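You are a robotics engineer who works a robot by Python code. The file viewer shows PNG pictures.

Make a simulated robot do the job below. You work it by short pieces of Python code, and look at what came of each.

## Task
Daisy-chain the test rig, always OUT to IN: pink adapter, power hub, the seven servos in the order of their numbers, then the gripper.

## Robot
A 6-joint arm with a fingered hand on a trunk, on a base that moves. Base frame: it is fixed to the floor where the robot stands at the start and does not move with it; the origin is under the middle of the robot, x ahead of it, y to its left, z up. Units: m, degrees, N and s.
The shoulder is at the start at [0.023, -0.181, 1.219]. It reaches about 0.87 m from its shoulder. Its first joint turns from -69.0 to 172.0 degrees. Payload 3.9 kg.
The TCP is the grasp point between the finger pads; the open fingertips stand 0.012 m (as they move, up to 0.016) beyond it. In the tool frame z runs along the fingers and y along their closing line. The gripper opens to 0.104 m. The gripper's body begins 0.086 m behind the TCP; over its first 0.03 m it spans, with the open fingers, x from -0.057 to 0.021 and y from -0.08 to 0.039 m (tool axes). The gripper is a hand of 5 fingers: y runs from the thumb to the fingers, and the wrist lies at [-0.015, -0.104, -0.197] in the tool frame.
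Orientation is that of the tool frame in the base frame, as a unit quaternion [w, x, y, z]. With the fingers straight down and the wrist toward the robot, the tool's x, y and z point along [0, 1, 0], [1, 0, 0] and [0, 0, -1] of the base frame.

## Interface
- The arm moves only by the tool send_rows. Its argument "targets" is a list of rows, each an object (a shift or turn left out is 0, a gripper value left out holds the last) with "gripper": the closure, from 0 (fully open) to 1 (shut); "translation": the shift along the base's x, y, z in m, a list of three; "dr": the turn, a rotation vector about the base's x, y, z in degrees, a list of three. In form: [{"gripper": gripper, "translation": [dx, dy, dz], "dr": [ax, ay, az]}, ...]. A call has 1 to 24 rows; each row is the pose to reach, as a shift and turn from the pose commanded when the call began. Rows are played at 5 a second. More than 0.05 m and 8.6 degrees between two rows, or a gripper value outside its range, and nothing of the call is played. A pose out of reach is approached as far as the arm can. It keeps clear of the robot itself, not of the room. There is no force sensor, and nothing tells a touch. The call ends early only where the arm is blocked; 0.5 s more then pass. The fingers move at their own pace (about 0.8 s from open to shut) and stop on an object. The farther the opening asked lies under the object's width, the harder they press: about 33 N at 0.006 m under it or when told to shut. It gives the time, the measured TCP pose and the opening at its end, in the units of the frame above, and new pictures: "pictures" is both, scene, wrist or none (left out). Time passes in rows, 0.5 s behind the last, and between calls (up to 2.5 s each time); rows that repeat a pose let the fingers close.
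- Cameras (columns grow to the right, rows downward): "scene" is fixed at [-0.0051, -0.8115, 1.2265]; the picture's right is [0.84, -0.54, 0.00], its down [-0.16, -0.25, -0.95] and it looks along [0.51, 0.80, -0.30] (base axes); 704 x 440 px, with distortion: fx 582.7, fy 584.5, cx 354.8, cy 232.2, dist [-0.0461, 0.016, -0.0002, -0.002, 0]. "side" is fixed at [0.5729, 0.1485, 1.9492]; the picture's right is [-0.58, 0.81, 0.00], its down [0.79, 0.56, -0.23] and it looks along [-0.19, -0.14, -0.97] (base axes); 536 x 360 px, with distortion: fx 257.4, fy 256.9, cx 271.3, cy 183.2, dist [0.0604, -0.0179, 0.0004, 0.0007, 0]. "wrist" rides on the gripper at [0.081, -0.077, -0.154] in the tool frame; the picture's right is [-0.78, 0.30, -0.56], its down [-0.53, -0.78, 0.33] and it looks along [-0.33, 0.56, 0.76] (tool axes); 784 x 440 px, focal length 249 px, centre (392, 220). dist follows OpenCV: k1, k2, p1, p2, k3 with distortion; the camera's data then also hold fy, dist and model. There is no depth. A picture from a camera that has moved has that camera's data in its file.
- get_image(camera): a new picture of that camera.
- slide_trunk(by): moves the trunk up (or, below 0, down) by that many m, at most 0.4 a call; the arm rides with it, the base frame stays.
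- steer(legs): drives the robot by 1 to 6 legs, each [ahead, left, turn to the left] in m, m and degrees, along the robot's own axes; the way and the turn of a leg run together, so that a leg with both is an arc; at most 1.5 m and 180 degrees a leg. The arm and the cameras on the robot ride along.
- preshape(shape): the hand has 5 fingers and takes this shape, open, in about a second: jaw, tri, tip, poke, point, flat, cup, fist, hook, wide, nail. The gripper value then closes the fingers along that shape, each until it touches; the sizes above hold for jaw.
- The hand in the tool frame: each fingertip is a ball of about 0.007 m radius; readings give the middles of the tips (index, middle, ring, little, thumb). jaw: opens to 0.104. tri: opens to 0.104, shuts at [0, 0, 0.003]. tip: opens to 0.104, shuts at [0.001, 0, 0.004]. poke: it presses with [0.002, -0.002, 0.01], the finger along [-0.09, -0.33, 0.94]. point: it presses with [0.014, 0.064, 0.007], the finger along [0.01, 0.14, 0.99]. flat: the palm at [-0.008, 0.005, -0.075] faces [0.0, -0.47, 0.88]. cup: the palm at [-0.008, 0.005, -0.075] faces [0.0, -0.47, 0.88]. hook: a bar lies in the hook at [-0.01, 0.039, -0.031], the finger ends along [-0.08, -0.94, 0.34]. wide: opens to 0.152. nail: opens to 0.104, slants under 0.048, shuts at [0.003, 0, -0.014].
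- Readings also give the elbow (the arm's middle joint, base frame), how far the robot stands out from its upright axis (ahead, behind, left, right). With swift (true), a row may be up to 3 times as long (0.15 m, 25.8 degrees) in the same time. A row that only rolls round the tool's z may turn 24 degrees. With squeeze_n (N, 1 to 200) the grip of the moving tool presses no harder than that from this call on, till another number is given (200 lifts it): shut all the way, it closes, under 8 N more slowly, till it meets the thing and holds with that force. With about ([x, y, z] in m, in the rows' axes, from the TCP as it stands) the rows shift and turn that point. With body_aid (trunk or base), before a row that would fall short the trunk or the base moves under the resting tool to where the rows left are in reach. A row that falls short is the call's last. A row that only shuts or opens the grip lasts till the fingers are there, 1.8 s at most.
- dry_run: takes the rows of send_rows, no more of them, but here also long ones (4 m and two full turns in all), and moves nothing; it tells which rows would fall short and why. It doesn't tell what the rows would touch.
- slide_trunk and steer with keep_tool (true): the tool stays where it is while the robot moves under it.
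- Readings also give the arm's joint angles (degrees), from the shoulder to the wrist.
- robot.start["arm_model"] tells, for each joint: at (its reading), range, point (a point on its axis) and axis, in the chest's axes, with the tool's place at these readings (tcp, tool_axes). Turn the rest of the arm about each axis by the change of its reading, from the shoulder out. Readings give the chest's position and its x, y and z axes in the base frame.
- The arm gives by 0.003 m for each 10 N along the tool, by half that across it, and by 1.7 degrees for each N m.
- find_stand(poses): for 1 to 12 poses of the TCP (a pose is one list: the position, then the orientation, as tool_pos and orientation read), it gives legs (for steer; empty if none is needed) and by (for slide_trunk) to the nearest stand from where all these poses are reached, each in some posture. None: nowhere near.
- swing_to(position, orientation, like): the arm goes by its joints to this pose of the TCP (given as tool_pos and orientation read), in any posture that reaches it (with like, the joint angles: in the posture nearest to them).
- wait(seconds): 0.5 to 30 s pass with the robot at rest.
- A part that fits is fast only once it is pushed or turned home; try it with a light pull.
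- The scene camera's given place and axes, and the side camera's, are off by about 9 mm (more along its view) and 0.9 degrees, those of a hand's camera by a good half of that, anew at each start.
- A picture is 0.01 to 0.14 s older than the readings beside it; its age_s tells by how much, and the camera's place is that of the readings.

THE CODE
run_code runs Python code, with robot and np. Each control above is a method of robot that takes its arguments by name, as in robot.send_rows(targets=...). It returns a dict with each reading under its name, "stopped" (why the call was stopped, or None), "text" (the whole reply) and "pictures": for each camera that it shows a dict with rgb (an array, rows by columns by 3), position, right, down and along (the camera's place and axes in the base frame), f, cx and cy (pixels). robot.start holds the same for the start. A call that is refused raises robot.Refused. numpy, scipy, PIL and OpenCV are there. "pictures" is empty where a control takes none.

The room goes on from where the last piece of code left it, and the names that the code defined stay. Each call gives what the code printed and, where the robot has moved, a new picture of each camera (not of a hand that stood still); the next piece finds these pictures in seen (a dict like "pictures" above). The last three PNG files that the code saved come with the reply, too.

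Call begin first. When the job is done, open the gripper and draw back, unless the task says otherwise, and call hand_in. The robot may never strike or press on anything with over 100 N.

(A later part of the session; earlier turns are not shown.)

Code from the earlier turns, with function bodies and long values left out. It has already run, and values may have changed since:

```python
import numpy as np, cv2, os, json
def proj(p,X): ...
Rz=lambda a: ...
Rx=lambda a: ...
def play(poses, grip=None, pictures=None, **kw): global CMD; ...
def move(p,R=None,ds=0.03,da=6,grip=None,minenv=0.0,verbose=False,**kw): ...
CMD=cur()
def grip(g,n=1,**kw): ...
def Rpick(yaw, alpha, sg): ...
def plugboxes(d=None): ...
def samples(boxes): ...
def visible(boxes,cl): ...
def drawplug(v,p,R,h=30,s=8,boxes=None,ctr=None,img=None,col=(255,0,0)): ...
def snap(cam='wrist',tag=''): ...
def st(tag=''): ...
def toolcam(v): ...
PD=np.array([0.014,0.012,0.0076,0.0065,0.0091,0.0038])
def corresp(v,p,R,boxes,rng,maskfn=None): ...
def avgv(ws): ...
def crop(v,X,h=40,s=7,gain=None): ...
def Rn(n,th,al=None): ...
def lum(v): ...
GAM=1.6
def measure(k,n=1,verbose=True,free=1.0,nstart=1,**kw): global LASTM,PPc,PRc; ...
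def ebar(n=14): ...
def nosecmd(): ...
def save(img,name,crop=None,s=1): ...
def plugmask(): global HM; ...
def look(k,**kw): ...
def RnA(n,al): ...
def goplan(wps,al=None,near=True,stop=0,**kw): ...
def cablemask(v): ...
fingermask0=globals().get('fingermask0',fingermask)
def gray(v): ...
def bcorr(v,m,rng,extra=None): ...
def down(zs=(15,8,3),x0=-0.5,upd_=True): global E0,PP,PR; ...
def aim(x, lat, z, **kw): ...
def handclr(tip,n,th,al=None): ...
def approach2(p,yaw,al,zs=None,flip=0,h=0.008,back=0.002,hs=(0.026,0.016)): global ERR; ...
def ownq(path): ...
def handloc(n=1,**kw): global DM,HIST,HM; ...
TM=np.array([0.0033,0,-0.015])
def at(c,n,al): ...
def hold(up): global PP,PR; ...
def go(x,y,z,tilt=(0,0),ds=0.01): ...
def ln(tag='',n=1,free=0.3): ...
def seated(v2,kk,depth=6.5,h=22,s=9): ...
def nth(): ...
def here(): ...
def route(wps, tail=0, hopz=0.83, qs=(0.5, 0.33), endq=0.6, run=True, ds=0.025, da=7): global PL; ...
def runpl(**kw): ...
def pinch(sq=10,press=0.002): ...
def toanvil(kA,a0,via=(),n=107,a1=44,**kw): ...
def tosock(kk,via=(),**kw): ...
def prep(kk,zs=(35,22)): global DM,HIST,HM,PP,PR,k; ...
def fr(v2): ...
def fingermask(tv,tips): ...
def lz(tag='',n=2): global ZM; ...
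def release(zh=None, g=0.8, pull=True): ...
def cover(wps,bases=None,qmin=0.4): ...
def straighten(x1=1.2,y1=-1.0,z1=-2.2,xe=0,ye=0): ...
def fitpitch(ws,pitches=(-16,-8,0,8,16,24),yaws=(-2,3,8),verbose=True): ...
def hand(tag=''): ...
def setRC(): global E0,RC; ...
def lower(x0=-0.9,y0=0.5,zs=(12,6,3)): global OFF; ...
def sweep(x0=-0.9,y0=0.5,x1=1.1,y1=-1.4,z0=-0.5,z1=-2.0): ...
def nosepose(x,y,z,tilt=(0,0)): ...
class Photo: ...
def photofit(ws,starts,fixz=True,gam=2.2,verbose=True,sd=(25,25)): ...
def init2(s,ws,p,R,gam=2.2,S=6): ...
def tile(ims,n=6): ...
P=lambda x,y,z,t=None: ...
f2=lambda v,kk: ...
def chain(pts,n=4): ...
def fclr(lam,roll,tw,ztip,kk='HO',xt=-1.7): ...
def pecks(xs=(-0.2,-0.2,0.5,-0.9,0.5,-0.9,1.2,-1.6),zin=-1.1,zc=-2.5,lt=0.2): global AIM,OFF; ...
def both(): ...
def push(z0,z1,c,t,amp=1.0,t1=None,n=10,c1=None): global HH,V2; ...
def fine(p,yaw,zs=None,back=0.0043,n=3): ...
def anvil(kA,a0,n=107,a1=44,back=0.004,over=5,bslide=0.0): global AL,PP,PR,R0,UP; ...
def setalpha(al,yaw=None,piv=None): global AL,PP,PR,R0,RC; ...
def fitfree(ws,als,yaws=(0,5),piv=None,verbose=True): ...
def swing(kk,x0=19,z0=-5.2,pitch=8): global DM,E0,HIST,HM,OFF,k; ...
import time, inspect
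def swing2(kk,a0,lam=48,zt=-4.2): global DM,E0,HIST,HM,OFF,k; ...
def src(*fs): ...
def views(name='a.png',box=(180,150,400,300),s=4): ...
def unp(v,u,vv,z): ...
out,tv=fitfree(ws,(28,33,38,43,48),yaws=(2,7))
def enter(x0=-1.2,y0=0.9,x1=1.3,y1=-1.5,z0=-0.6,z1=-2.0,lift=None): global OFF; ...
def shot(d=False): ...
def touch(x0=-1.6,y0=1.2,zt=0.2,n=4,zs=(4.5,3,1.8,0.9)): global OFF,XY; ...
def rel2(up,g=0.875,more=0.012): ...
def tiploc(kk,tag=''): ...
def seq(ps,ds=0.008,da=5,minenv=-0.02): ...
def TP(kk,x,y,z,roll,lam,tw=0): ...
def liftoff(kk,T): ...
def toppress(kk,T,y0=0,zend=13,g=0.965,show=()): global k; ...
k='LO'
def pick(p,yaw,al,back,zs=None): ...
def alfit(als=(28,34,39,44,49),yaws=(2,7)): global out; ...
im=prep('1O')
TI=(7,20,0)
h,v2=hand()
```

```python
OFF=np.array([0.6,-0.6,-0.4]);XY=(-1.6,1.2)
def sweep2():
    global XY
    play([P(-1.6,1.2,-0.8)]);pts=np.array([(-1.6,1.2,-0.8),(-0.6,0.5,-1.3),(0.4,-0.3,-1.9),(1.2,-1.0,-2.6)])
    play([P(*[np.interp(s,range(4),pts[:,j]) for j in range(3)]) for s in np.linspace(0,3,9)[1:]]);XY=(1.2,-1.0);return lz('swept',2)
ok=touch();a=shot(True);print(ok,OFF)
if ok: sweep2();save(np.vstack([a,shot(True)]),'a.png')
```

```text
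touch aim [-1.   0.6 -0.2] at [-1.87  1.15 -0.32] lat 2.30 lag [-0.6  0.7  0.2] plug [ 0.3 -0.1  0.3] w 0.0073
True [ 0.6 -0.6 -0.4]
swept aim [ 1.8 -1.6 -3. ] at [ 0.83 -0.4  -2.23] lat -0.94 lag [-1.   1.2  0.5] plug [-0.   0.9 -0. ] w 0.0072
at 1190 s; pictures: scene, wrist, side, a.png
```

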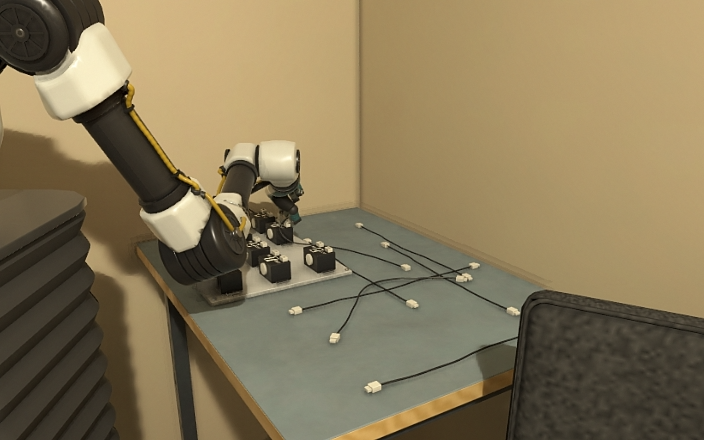

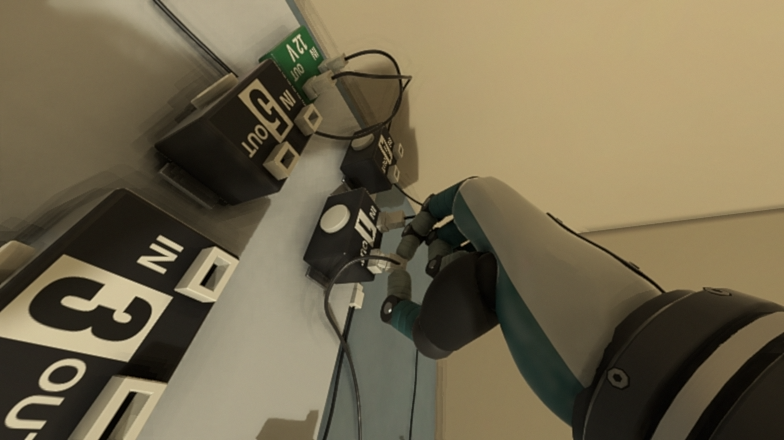

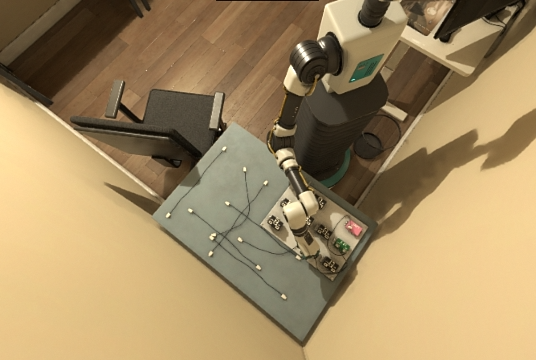

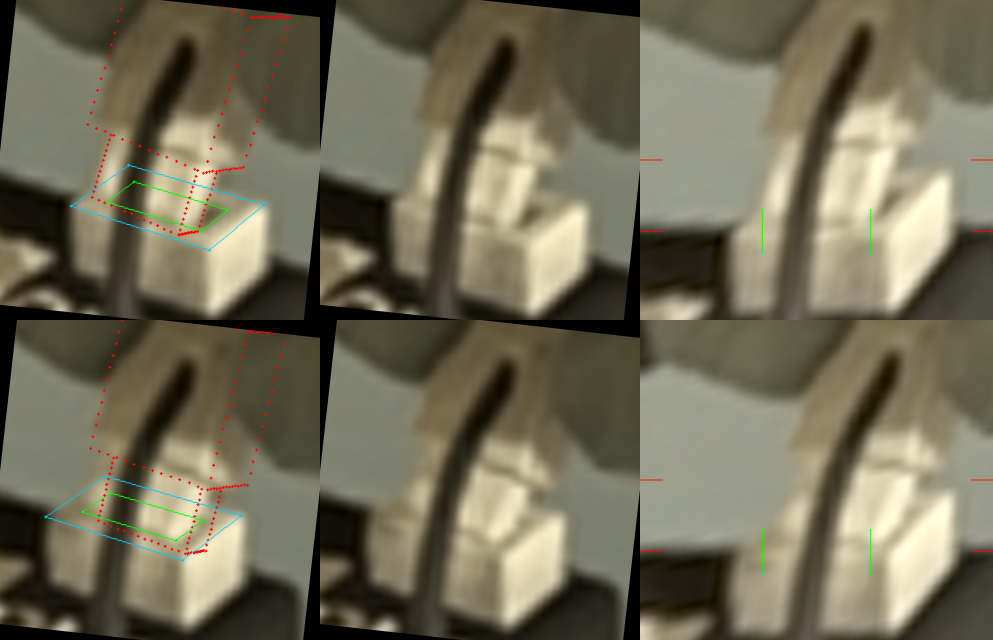

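```python
def straighten(tend=(4,3,1),z1=-4.6):
    a=np.array([*XY,-2.6,*TI],float);b=np.array([-0.3,0,z1,*tend],float)
    play([P(*(a+(b-a)*s)[:3],tuple((a+(b-a)*s)[3:])) for s in np.linspace(0,1,11)[1:]]);h,v2=hand('straight');return f2(v2,k),v2
a,v2=straighten();ims=[a];ims2=[f2(v2,'1I')]
grip(1.0,2,squeeze_n=21)
ims.append(push(-4.6,-8,(-0.3,0),(4,3,1),amp=0.9,t1=(4,1,2),c1=(-0.5,0.2),n=10));ims2.append(f2(V2,'1I'))
save(np.vstack([np.hstack(ims),np.hstack(ims2)]),'a.png')
```

```text
straight lag [0.7 0.1 3.2] hand [ 1.   -0.5  -1.77] (51, 64) [0.1  0.14 0.17] 0.0072
push -8.0 lag [ 0.5 -0.1  5.6] hand [ 0.66 -0.49 -2.81] (37, 48) [0.11 0.18 0.14] 0.007
at 1195 s; pictures: scene, wrist, side, a.png
```

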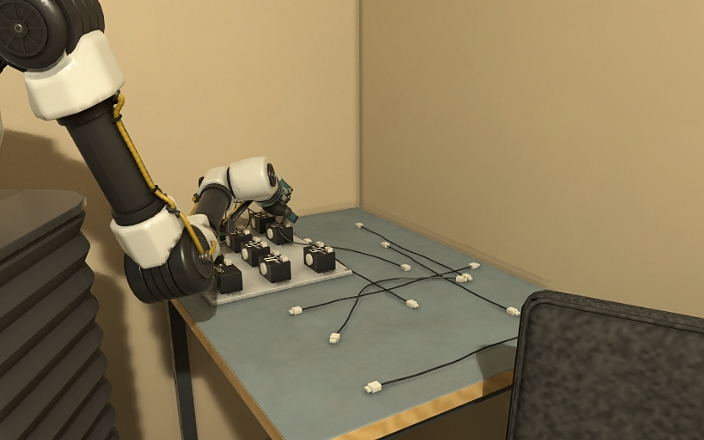

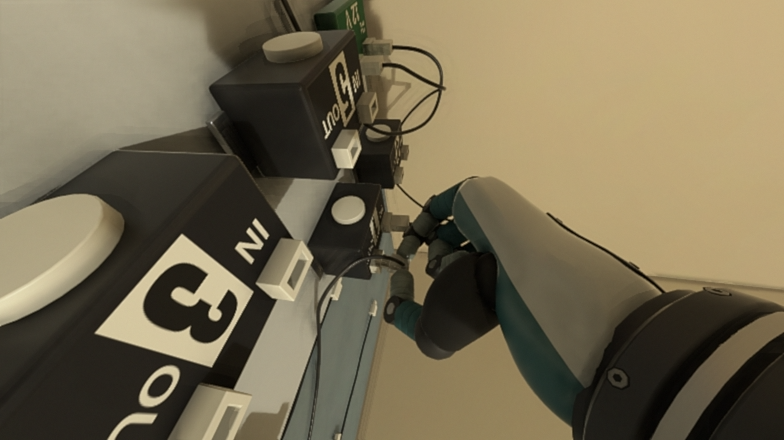

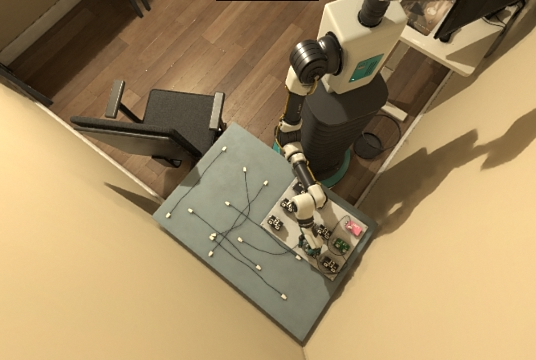

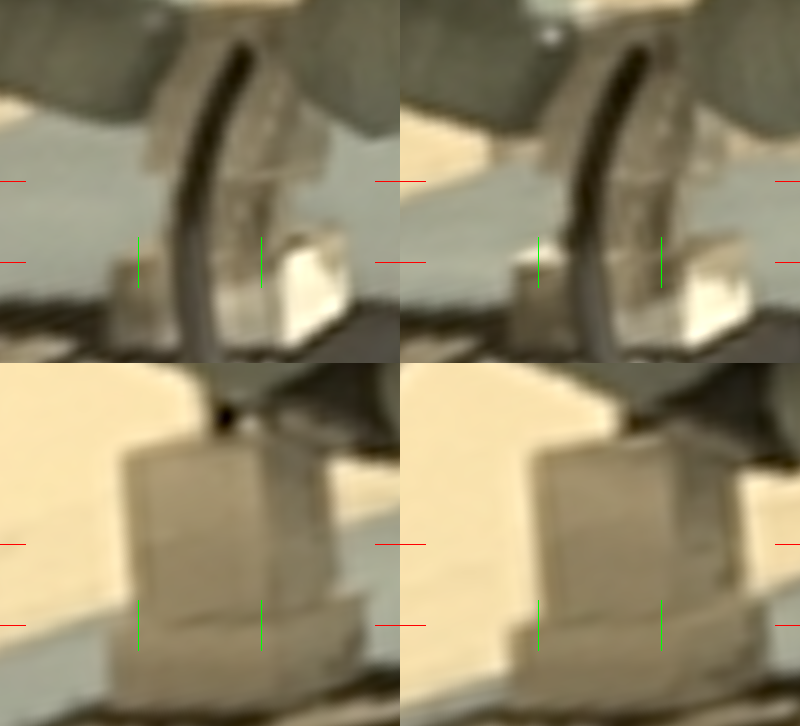

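```python
play([P(-0.3,0,z,(4,1,2)) for z in (-5,-2,1,4)]);grip(1.0,1,squeeze_n=12)
play([P(-1,0.5,5,(5,8,1)),P(-1.6,1.2,6,(6,14,0)),P(-1.6,1.2,7,TI)])
PIV=0.002;im=alfit();save(im,'b.png');h,v2=hand();save(np.hstack([f2(v2,'1O'),f2(v2,'1I')]),'a.png');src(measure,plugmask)
```

```text
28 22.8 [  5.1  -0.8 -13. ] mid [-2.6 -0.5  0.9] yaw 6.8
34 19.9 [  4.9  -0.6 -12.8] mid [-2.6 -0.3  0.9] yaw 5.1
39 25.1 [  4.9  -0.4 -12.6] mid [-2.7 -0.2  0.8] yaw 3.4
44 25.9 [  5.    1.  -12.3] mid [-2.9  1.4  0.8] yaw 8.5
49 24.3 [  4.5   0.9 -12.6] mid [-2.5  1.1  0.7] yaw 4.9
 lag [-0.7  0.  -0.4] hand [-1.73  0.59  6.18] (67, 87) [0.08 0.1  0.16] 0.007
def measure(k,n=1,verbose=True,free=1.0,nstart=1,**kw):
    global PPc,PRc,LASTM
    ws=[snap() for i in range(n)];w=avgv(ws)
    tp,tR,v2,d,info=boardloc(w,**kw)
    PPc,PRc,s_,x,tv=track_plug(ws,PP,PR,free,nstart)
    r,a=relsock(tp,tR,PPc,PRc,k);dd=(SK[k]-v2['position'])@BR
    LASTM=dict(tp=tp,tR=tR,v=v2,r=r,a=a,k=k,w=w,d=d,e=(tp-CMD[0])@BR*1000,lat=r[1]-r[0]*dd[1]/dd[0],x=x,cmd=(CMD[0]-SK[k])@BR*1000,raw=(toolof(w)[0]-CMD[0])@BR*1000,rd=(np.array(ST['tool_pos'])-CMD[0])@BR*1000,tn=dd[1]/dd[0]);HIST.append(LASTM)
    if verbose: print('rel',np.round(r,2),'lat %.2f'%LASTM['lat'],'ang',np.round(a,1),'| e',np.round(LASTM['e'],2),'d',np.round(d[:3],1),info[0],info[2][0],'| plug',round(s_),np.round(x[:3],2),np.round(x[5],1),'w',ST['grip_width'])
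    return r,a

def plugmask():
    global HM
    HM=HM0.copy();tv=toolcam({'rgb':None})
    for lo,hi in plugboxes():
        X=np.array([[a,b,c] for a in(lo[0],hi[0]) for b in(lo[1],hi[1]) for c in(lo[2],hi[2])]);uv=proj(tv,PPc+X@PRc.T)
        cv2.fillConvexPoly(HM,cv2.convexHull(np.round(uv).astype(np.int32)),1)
at 1199 s; pictures: scene, wrist, side, b.png, a.png
```

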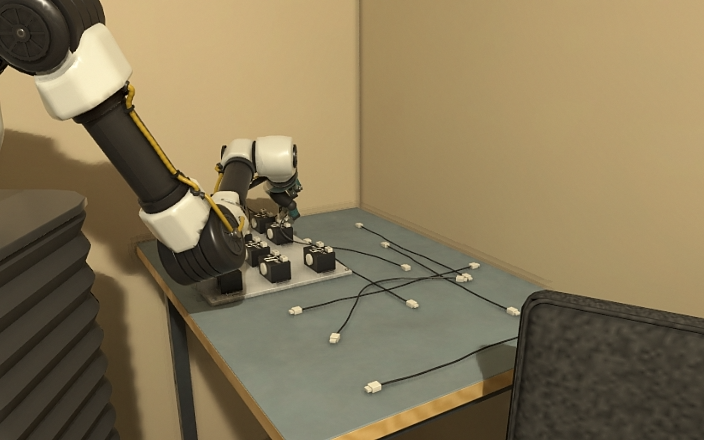

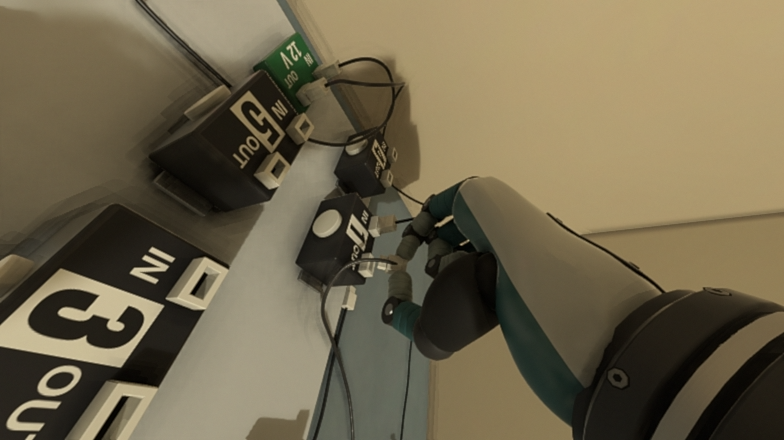

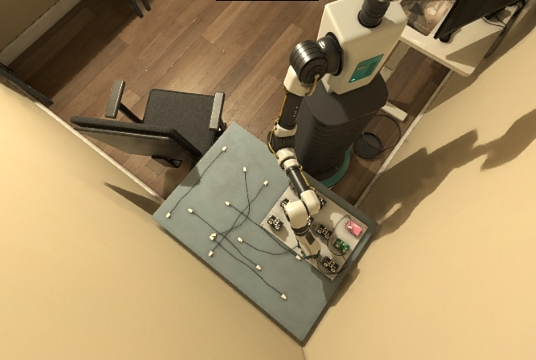

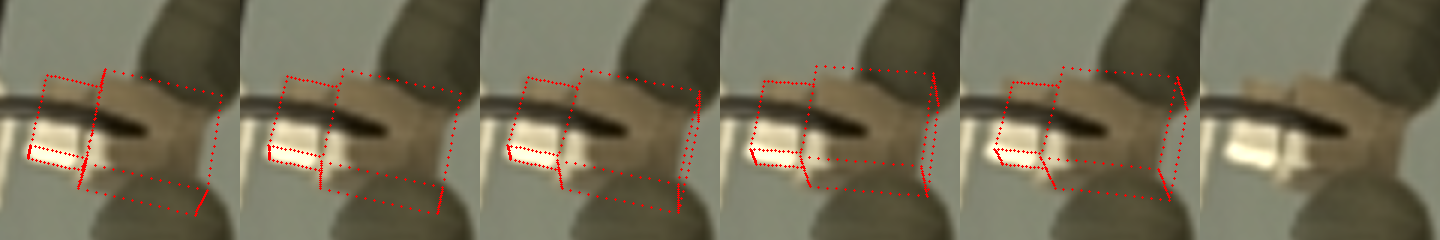

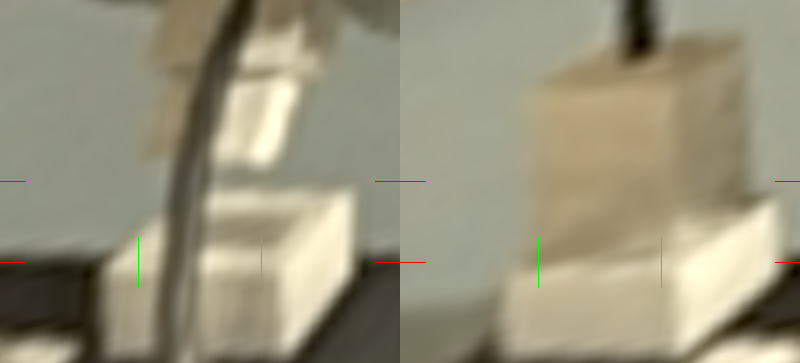

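```python
PIV=0.0027;PP,PR=out[2][2],out[2][3];setalpha(41,yaw=3.5);OFF=np.array([0.6,-0.4,-0.2]);XY=(-1.6,1.2)
def straighten(tend=(3,3,1),n=4,lagz=1.9,z=-2.6):
    global XY,ZA,TA
    a=np.array([*XY,z]);t0=np.array(TI,float);ims=[]
    for i in range(n+1):
        t1=np.array(TI)+(np.array(tend)-TI)*i/n
        if i==0: h,v2=hand('s0');b=a.copy();b[2]=h[2]-OFF[2]-lagz-0.3
        else:
            f=1-i/n;b=a.copy();b[0]+=0.6*np.clip(0.9*f-h[0],-1.5,1.5);b[1]+=0.6*np.clip(-0.7*f-h[1],-1.5,1.5);b[2]=min(a[2]-0.15,h[2]-OFF[2]-lagz-0.3)
        play([P(*(a+(b-a)*s),tuple(t0+(t1-t0)*s)) for s in ((0.33,0.66,1) if i else (0.5,1))]);a=b;t0=t1;h,v2=hand('s%d'%i);ims.append(f2(v2,k)[:,60:380])
    XY=tuple(a[:2]);ZA=a[2];TA=tuple(t0);return np.hstack(ims),v2
ok=touch();a=shot(True);print(ok,OFF)
if ok:
    sweep2();save(np.vstack([a,shot(True)]),'a.png');im,v2=straighten();save(np.hstack([im,f2(v2,'1I')]),'b.png',s=0.8)
```

```text
touch aim [-1.   0.8  0. ] at [-1.77  0.34 -0.42] lat 1.43 lag [-0.7  0.2 -0.2] plug [0.2 0.1 0.2] w 0.0071
touch aim [-0.9  1.7  0. ] at [-0.73  1.19 -0.93] lat 1.64 lag [ 0.5 -0.2 -0.1] plug [ 0.7 -0.1  0.6] w 0.0067
touch aim [-1.6  2.   0. ] at [-2.11  2.45  0.36] lat 3.74 lag [-0.3 -0.2  0.6] plug [0.3 0.6 0.3] w 0.0067
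touch aim [-1.1  1.2  0. ] at [-1.14  2.2  -0.21] lat 2.91 lag [ 0.1  0.8 -0. ] plug [0.2 0.1 0.2] w 0.0067
True [ 0.4517  0.0171 -0.2   ]
swept aim [ 1.7 -1.  -2.8] at [ 0.93  0.5  -1.87] lat -0.09 lag [-0.7  0.6  0.8] plug [0.1 1.1 0. ] w 0.0073
s0 lag [-0.7  0.6  0.8] hand [ 0.94 -0.46 -2.  ] (58, 72) [0.08 0.1  0.15] 0.0073
s0 lag [-0.4  0.7  1.6] hand [ 1.25 -0.35 -2.62] (55, 67) [0.08 0.11 0.14] 0.0075
s1 lag [0.3 1.  2. ] hand [ 1.55 -0.11 -2.69] (54, 70) [0.1  0.13 0.16] 0.0076
s2 lag [0.5 1.3 2.6] hand [ 1.13  0.01 -2.4 ] (50, 65) [0.09 0.14 0.16] 0.0076
s3 lag [0.8 0.5 3. ] hand [ 0.9  -0.78 -2.14] (48, 64) [0.1  0.14 0.16] 0.0079
s4 lag [0.4 0.1 3.6] hand [-0.05 -0.84 -1.64] (48, 62) [0.1  0.14 0.13] 0.0079
at 1214 s; pictures: scene, wrist, side, a.png, b.png
```

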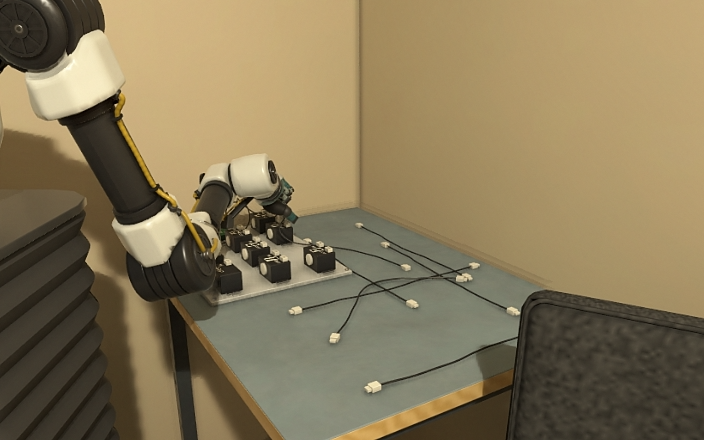

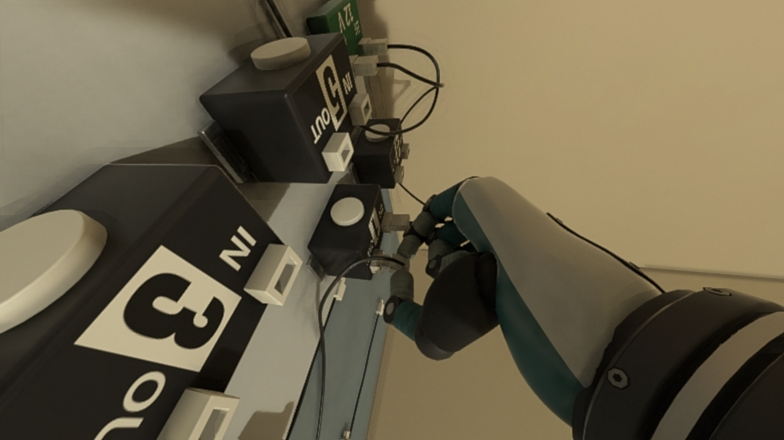

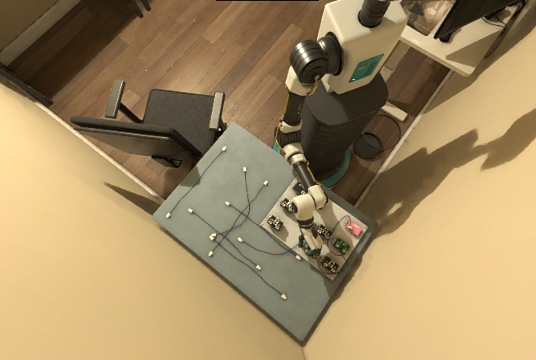

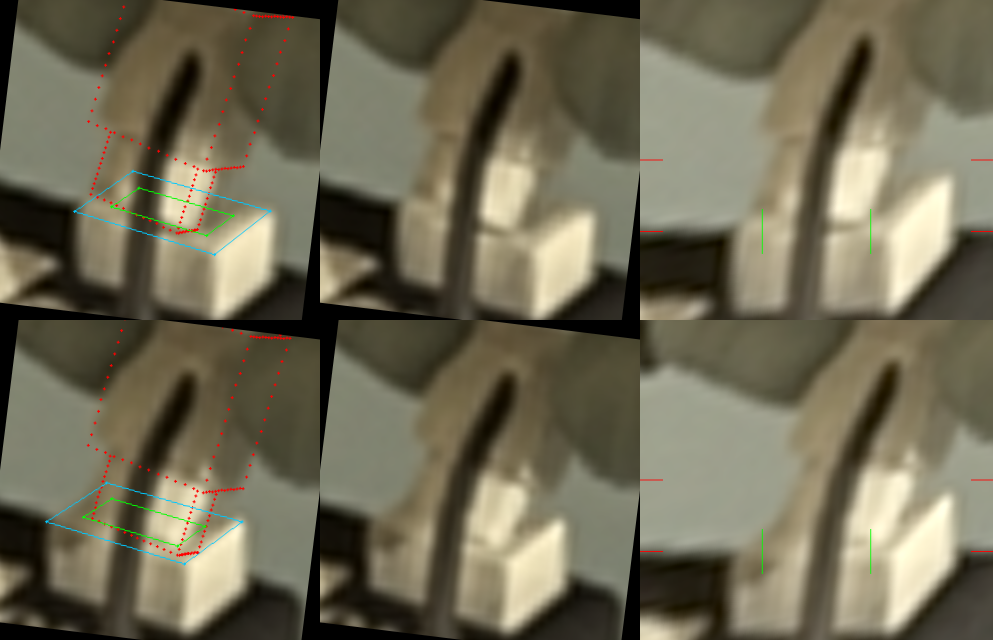

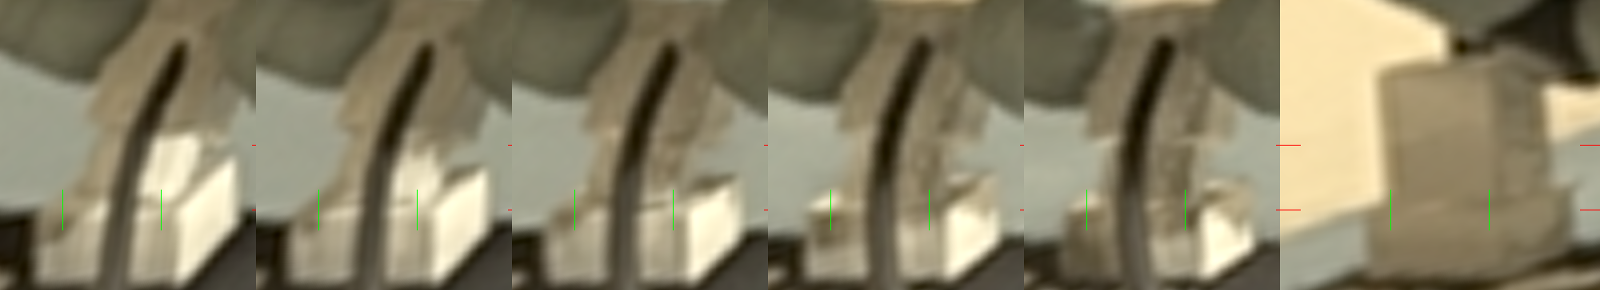

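```python
play([P(*XY,z,TA) for z in (-3.5,-1,2)]);TI=(7,20,-3)
play([P(-1,0.5,3,(4,8,0)),P(-1.6,1.2,3.5,(6,14,-2)),P(-1.6,1.2,4,TI)]);XY=(-1.6,1.2);ln('air',2,free=1.0);im0=shot(True)
play([P(-1.2,0.9,z) for z in (2,0.5,-1)]);ims=[]
for (x,y,z) in [(0,0.2,-2),(1.2,-0.4,-2.8),(2.2,-0.7,-3.4),(3.2,-0.7,-3.8)]:
    play([P(x,y,z)]);XY=(x,y);h,v2=hand('%.1f'%x);ims.append(f2(v2,k)[:,60:400])
save(im0,'a.png');save(np.hstack(ims),'b.png')
```

```text
air aim [-1.1  1.2  3.8] at [-2.4   1.95  3.13] lat 3.23 lag [-0.9  0.9 -0. ] plug [0.6 0.5 0.5] w 0.0066
0.0 lag [-1.3  1.1  1.2] hand [-0.86  1.26 -0.9 ] (57, 71) [0.08 0.1  0.15] 0.0068
1.2 lag [-1.7  1.6  1.5] hand [-0.1   1.17 -1.37] (59, 74) [0.08 0.1  0.17] 0.0069
2.2 lag [-1.9  1.6  1.7] hand [ 0.72  0.85 -1.76] (55, 71) [0.08 0.11 0.18] 0.0069
3.2 lag [-1.2  1.4  1.2] hand [ 2.41  0.69 -2.69] (52, 65) [0.08 0.1  0.15] 0.0068
at 1220 s; pictures: scene, wrist, side, a.png, b.png
```

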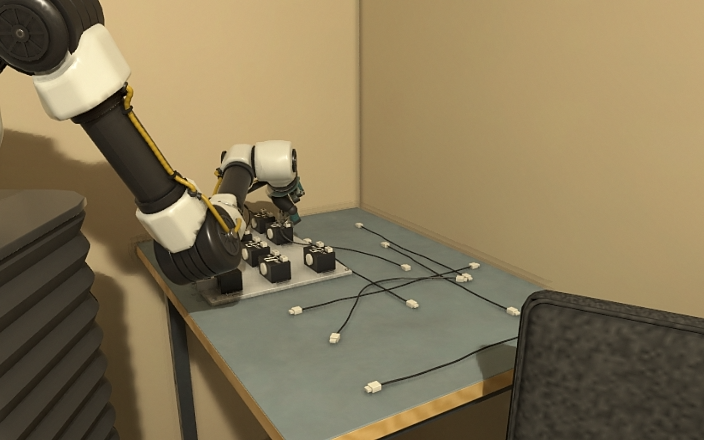

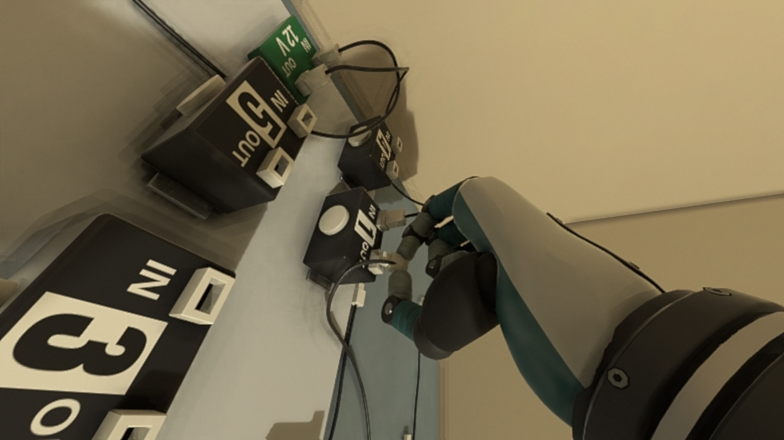

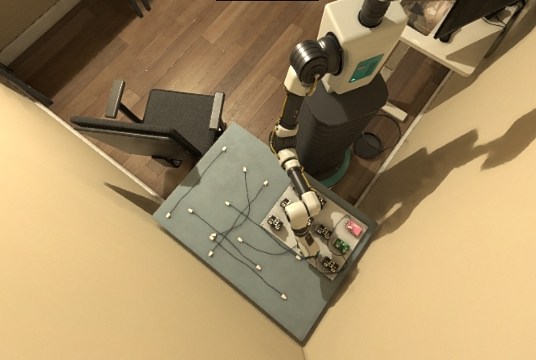

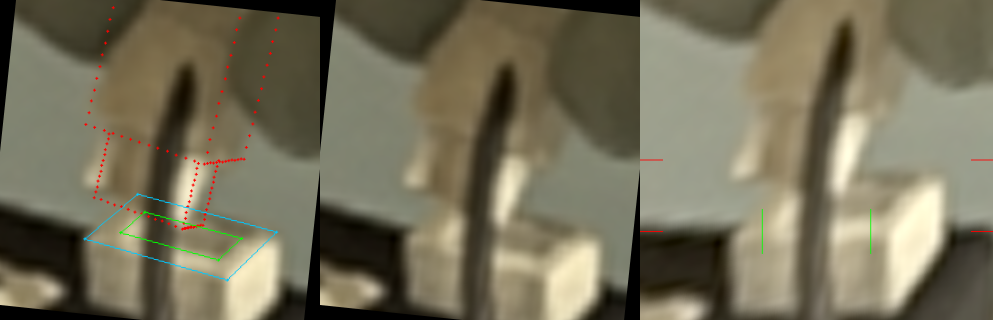

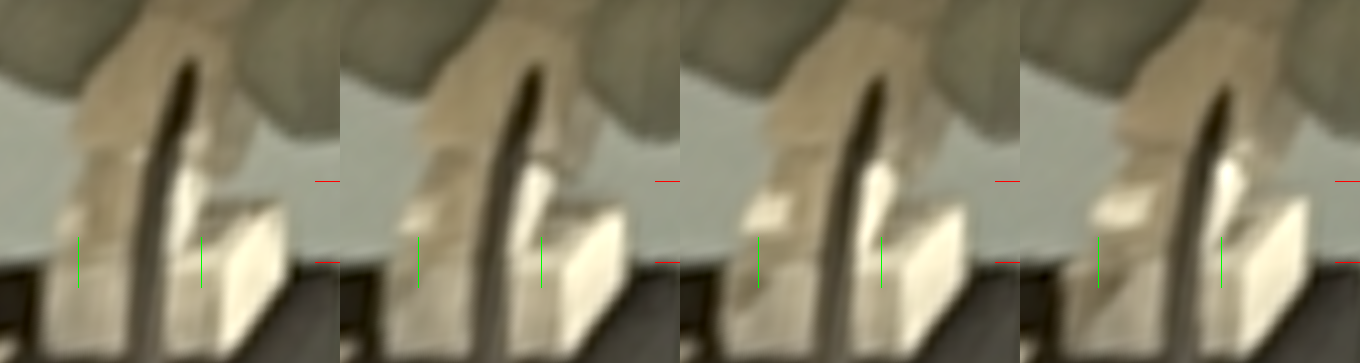

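```python
play([P(2,0,-1.5),P(0,1,2),P(0,0,8),P(0,0,16,(5,14,0)),P(0,0,24,(3,8,0)),P(0,0,32,(1,3,0)),P(0,0,34,(0,0,0))]);st()
ws=[snap() for i in range(4)];tv=toolcam(avgv(ws));save(crop(tv,TM+[0.005,0,0.003],22,16)[0],'a.png');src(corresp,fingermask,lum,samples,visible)
```

```text
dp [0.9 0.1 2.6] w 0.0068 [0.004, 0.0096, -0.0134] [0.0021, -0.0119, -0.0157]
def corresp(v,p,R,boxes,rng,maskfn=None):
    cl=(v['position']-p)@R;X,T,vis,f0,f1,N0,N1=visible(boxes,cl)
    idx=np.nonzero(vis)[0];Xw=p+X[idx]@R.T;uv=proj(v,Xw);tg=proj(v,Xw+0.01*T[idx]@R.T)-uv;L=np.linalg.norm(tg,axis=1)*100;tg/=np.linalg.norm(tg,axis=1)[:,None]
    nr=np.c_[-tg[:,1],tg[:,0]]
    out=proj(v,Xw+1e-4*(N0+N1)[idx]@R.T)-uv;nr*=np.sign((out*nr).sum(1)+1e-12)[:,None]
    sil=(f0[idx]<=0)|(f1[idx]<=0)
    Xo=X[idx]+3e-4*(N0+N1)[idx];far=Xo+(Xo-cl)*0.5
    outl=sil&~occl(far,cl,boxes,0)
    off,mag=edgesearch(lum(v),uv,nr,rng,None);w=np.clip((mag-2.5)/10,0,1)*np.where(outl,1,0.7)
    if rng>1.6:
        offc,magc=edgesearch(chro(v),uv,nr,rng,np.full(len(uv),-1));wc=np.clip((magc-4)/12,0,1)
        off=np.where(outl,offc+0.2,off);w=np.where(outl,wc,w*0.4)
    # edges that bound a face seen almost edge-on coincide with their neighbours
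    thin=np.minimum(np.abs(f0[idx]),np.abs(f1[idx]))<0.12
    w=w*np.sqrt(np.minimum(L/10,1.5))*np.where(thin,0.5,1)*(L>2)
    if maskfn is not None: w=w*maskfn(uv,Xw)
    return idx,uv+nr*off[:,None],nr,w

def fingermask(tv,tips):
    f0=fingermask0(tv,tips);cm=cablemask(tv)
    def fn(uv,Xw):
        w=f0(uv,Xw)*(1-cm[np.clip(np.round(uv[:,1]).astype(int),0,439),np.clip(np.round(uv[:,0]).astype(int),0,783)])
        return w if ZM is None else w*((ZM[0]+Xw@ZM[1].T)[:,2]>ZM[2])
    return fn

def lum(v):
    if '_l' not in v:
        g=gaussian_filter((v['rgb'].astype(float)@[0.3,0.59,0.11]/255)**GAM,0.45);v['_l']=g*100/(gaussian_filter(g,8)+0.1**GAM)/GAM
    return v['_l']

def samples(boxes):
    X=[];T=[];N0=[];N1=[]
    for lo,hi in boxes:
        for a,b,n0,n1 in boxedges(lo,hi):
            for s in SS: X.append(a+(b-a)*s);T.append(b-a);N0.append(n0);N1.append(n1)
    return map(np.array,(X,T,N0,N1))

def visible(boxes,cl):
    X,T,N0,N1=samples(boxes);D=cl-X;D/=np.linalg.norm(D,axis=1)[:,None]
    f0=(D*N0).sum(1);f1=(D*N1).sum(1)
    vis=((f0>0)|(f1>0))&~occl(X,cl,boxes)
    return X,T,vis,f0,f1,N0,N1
at 1221 s; pictures: scene, wrist, side, a.png
```

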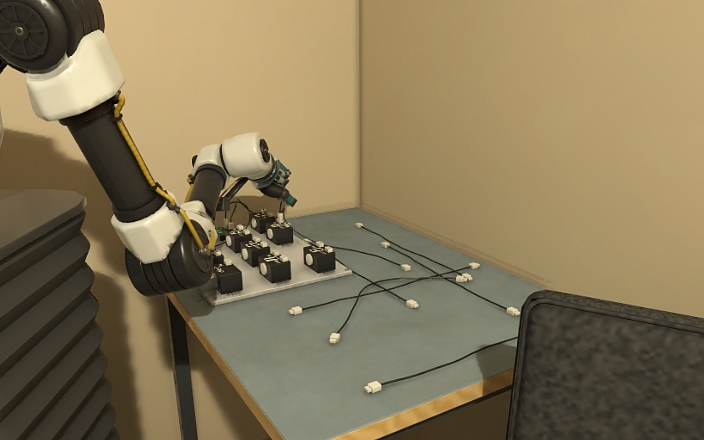

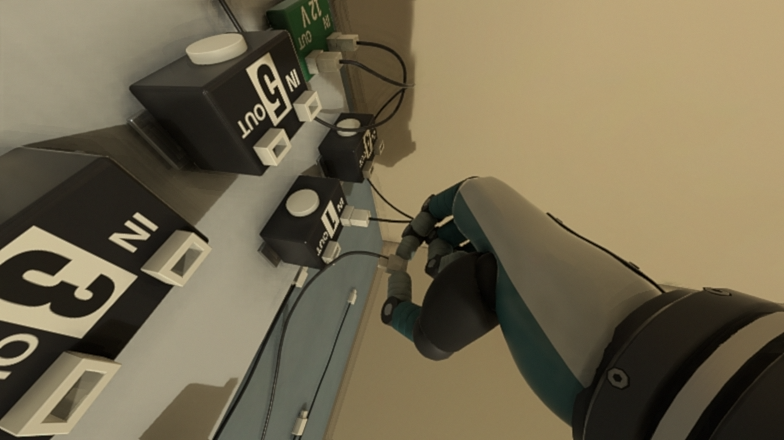

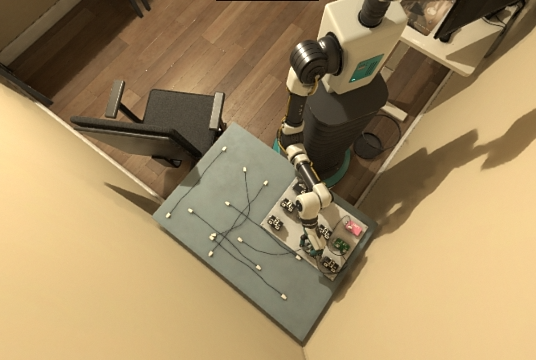

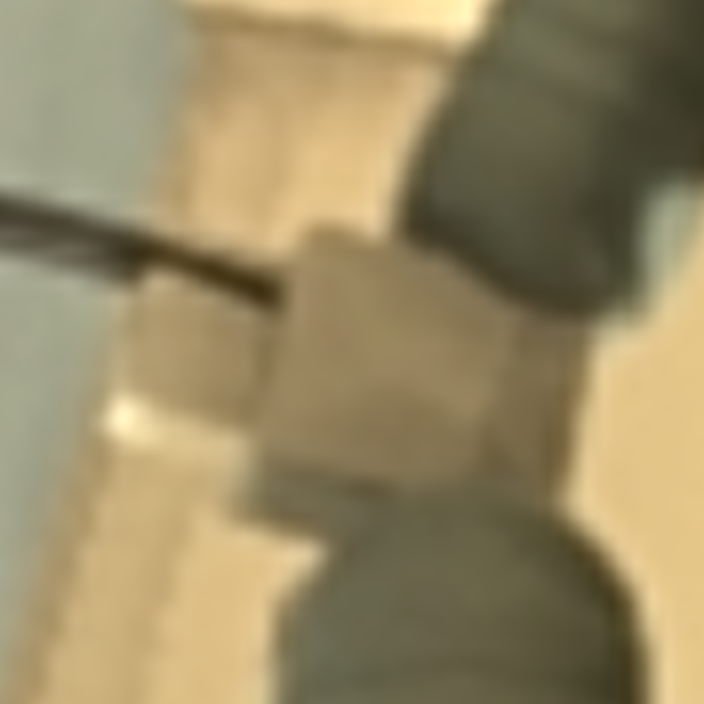

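```python
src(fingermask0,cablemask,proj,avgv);print(GAM,PD)
move(CMD[0]+[-0.004,-0.012,0.045],Rn(180,55,0),ds=0.012,minenv=-0.01)
WS1=[snap() for i in range(4)];tv=toolcam(avgv(WS1));save(crop(tv,TM+[0.005,0,0.003],22,16)[0],'a.png');st()
```

```text
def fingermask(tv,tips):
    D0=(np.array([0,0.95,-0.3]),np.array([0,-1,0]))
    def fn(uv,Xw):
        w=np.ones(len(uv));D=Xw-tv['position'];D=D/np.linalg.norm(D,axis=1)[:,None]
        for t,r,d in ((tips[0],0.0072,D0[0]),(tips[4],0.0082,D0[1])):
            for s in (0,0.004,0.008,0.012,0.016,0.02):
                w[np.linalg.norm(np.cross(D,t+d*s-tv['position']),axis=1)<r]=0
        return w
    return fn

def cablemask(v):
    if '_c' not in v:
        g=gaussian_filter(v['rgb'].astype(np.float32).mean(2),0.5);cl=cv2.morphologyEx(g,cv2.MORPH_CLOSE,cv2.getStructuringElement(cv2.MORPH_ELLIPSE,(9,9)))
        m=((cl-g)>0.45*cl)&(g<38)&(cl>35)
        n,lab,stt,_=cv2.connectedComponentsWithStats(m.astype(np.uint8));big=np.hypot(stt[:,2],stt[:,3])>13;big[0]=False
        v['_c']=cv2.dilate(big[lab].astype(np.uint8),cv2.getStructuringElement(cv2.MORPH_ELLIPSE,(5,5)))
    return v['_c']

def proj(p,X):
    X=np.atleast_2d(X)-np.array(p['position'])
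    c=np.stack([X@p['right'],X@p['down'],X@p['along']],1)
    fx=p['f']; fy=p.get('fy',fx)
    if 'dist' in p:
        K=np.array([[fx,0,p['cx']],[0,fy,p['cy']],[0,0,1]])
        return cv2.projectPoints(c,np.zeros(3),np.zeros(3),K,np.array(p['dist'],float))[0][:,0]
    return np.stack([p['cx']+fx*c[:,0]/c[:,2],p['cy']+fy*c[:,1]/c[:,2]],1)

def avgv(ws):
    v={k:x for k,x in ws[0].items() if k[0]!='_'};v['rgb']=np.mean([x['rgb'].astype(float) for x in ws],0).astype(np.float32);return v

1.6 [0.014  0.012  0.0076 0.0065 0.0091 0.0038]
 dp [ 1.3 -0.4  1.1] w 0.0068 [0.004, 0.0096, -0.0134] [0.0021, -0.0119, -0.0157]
at 1222 s; pictures: scene, wrist, side, a.png
```

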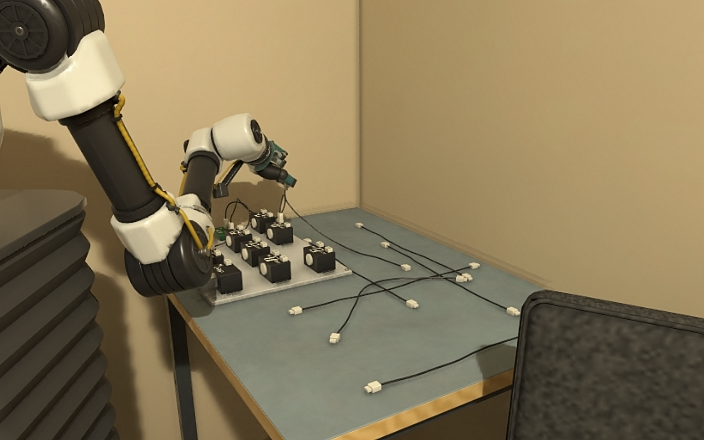

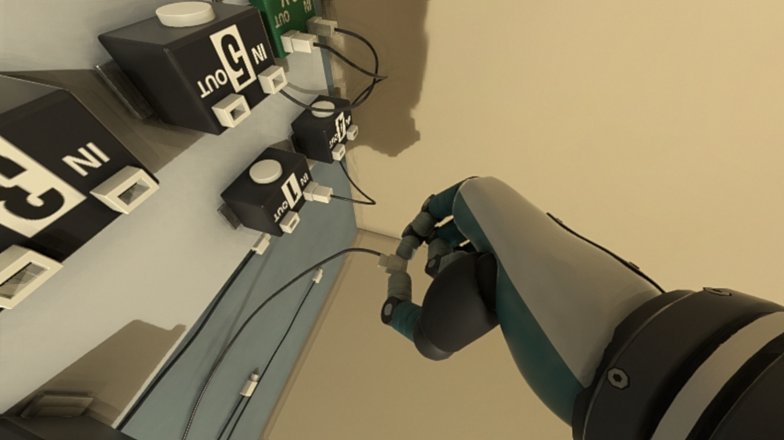

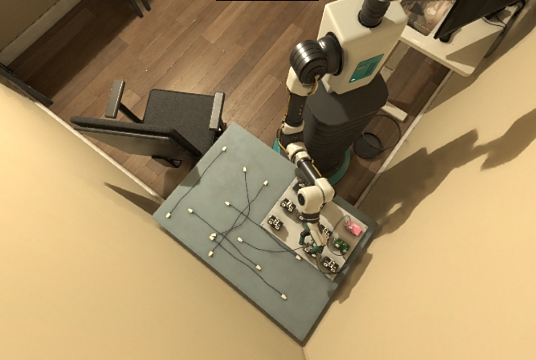

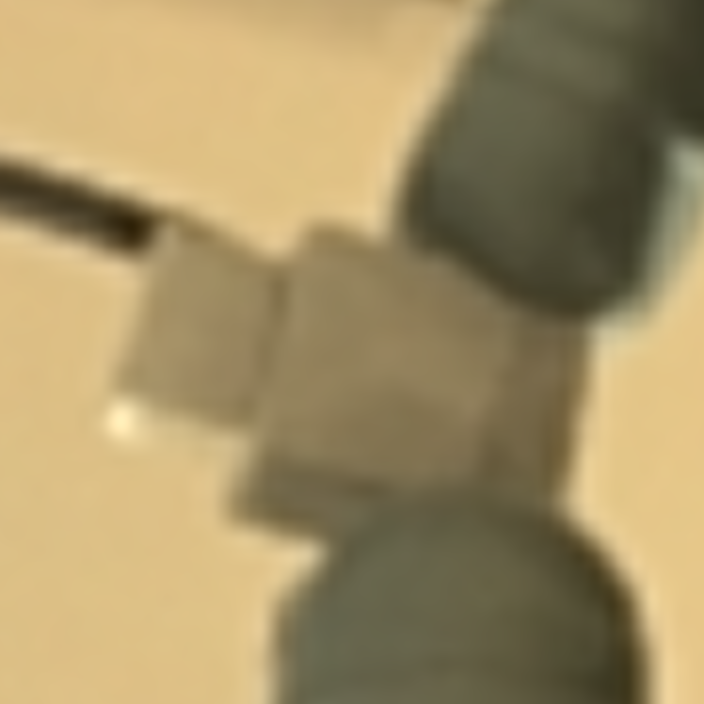

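```python
from scipy.optimize import least_squares
TV0=toolcam({'rgb':None});U0,V0=np.round(proj(TV0,TM+[0.005,0,0.003])[0]).astype(int)-22;NW=44;SSP=8
def faces():
    F=[]
    for bi,(lo,hi) in enumerate(plugboxes()):
        for ax in range(3):
            for sg in (0,1):
                a,b=[j for j in range(3) if j!=ax];Q=np.zeros((4,3));Q[:,ax]=(lo,hi)[sg][ax]
                Q[:,a]=[lo[a],hi[a],hi[a],lo[a]];Q[:,b]=[lo[b],lo[b],hi[b],hi[b]];n=np.zeros(3);n[ax]=2*sg-1
                if not(bi==1 and ax==0 and sg==0): F.append((bi,Q,n))
    return F
FC=faces()
def layers(p,R,sig=0.62):
    cl=(TV0['position']-p)@R;lab=np.zeros((NW*SSP,NW*SSP),np.uint8);order=(0,1) if cl[0]>PD[0]/2 else (1,0);vis=[]
    for bi in order:
        for j,(b,Q,n) in enumerate(FC):
            if b==bi and (cl-Q[0])@n>0:
                uv=(proj(TV0,p+Q@R.T)-[U0,V0]+0.5)*SSP-0.5;cv2.fillConvexPoly(lab,np.round(uv*16).astype(np.int32),j+1,8,4)
    M=np.zeros((NW,NW,len(FC)),np.float32)
    for j in np.unique(lab)[1:]:
        m=cv2.resize((lab==j).astype(np.float32),(NW*2,NW*2),interpolation=cv2.INTER_AREA);M[:,:,j-1]=cv2.resize(cv2.GaussianBlur(m,(0,0),sig*2),(NW,NW),interpolation=cv2.INTER_AREA)
    return M
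def posef(x,al):
    R=Rpick(0,al,1).T@Rz(x[3])@Rx(x[4]);return TM+R@(np.array(x[:3])/1000),R
def synfit(ws,als=(14,20,26,32,38,44,50),x0=(3.5,0,-0.8,4,0),show=True,sig=0.62):
    tv=toolcam(avgv(ws));I=(tv['rgb'][V0:V0+NW,U0:U0+NW]/255)**GAM;g=tv['rgb'][V0:V0+NW,U0:U0+NW].mean(2)
    yy,xx=np.mgrid[:NW,:NW];d=np.stack([(xx+U0-TV0['cx'])/TV0['f'],(yy+V0-TV0['cy'])/TV0['f'],np.ones((NW,NW))],-1)@np.array([TV0['right'],TV0['down'],TV0['along']]);d/=np.linalg.norm(d,axis=2)[...,None]
    ok=np.ones((NW,NW),bool);tips=np.array(ws[0]['tips'])
    for t,r,dd in ((tips[0],0.0080,np.array([0,0.95,-0.3])),(tips[4],0.0092,np.array([0,-1,0]))):
        for s in np.arange(0,0.03,0.003): ok&=np.linalg.norm(np.cross(d,t+dd*s-TV0['position']),axis=2)>r+0.06*s
    ok&=~(cv2.dilate((g<0.42*np.percentile(g,85)).astype(np.uint8),np.ones((3,3)))>0)
    near=cv2.dilate((layers(*posef(x0,32)).sum(2)>0.5).astype(np.uint8),cv2.getStructuringElement(cv2.MORPH_ELLIPSE,(13,13)))>0;ok&=near
    Y=I[ok];X1=(xx[ok]-22)/22;X2=(yy[ok]-22)/22;res=[];sc=np.percentile(Y,85)
    def solve(x,al,w):
        M=layers(*posef(x,al),sig)[ok];bg=1-M.sum(1);A=np.c_[M,bg,bg*X1,bg*X2];n=M.shape[1];c0=(Y*M.sum(1)[:,None]).sum(0)/M.sum()
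        Aw=A*w[:,None];Rg=np.r_[np.full(n,0.25),0,0.05,0.05];c=np.linalg.solve(Aw.T@Aw+np.diag(Rg),Aw.T@(Y*w[:,None])+Rg[:,None]*np.r_[np.tile(c0,(n,1)),np.zeros((3,3))]);return A@c
    x=np.array(x0,float)
    for al in als:
        w=np.ones(len(Y))
        for it in range(2):
            f=lambda x:np.r_[((solve(x,al,w)-Y)*w[:,None]).ravel()/sc/0.06,x[1]/0.5,(x[2]+0.8)/1.2,(x[3]-4)/6,x[4]/5]
            s=least_squares(f,x,jac=lambda x:np.array([(f(x+h*e)-f(x-h*e))/(2*h) for h,e in zip((0.25,0.25,0.3,1.2,2.5),np.eye(5))]).T,max_nfev=6 if it else 8);x=s.x
            e=np.linalg.norm(solve(x,al,w)-Y,axis=1)/sc;w=1/np.sqrt(1+(e/0.12)**2)
        cost=np.sum(np.log1p((e/0.12)**2))*(0.12/0.06)**2+np.sum(s.fun[-4:]**2);im=I.copy()*0.3;im[ok]=solve(x,al,w);res.append((cost,al,x.copy(),im))
    print(' '.join('%d:%.0f'%(r[1],r[0]) for r in res));i=int(np.argmin([r[0] for r in res]));al=res[i][1];x=res[i][2]
    if 0<i<len(res)-1:
        c=np.polyfit([r[1] for r in res[i-1:i+2]],[r[0] for r in res[i-1:i+2]],2);al=-c[1]/2/c[0];x=np.array([np.interp(al,[r[1] for r in res],[r[2][j] for r in res]) for j in range(5)])
    print('alpha %.1f'%al,'x',np.round(x,1))
    up=lambda a:np.clip(cv2.resize(a.astype(np.float32),None,fx=7,fy=7,interpolation=cv2.INTER_CUBIC).clip(0,1)**(1/GAM)*255*min(2.2,0.9/sc**(1/GAM)),0,255).astype(np.uint8)
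    return al,x,np.hstack([up(I),up(res[i][3]),drawplug(tv,*posef(x,al),h=22,s=7,ctr=TM+[0.005,0,0.003])]),res
t0=time.time();al,x,im,res=synfit(WS1);save(im,'a.png');print(time.time()-t0)
for r in res: print(r[1],np.round(r[2],1))
```

```text
14:582 20:566 26:558 32:567 38:576 44:646 50:831
alpha 25.7 x [ 2.6 -1.5 -6.2  3.  -0.4]
2.8116109371185303
14 [ 1.3 -1.6 -7.9  6.4 -1.7]
20 [ 2.2 -1.5 -6.7  4.9 -0.9]
26 [ 2.6 -1.5 -6.2  2.9 -0.4]
32 [ 3.  -1.  -4.5  1.1 -0.1]
38 [ 2.7  0.3 -1.1 -0.2  1.1]
44 [ 1.7  1.7  2.3 -1.6  1.6]
50 [-0.9  3.8  7.3 -4.  -0.3]
at 1222 s; pictures: a.png
```

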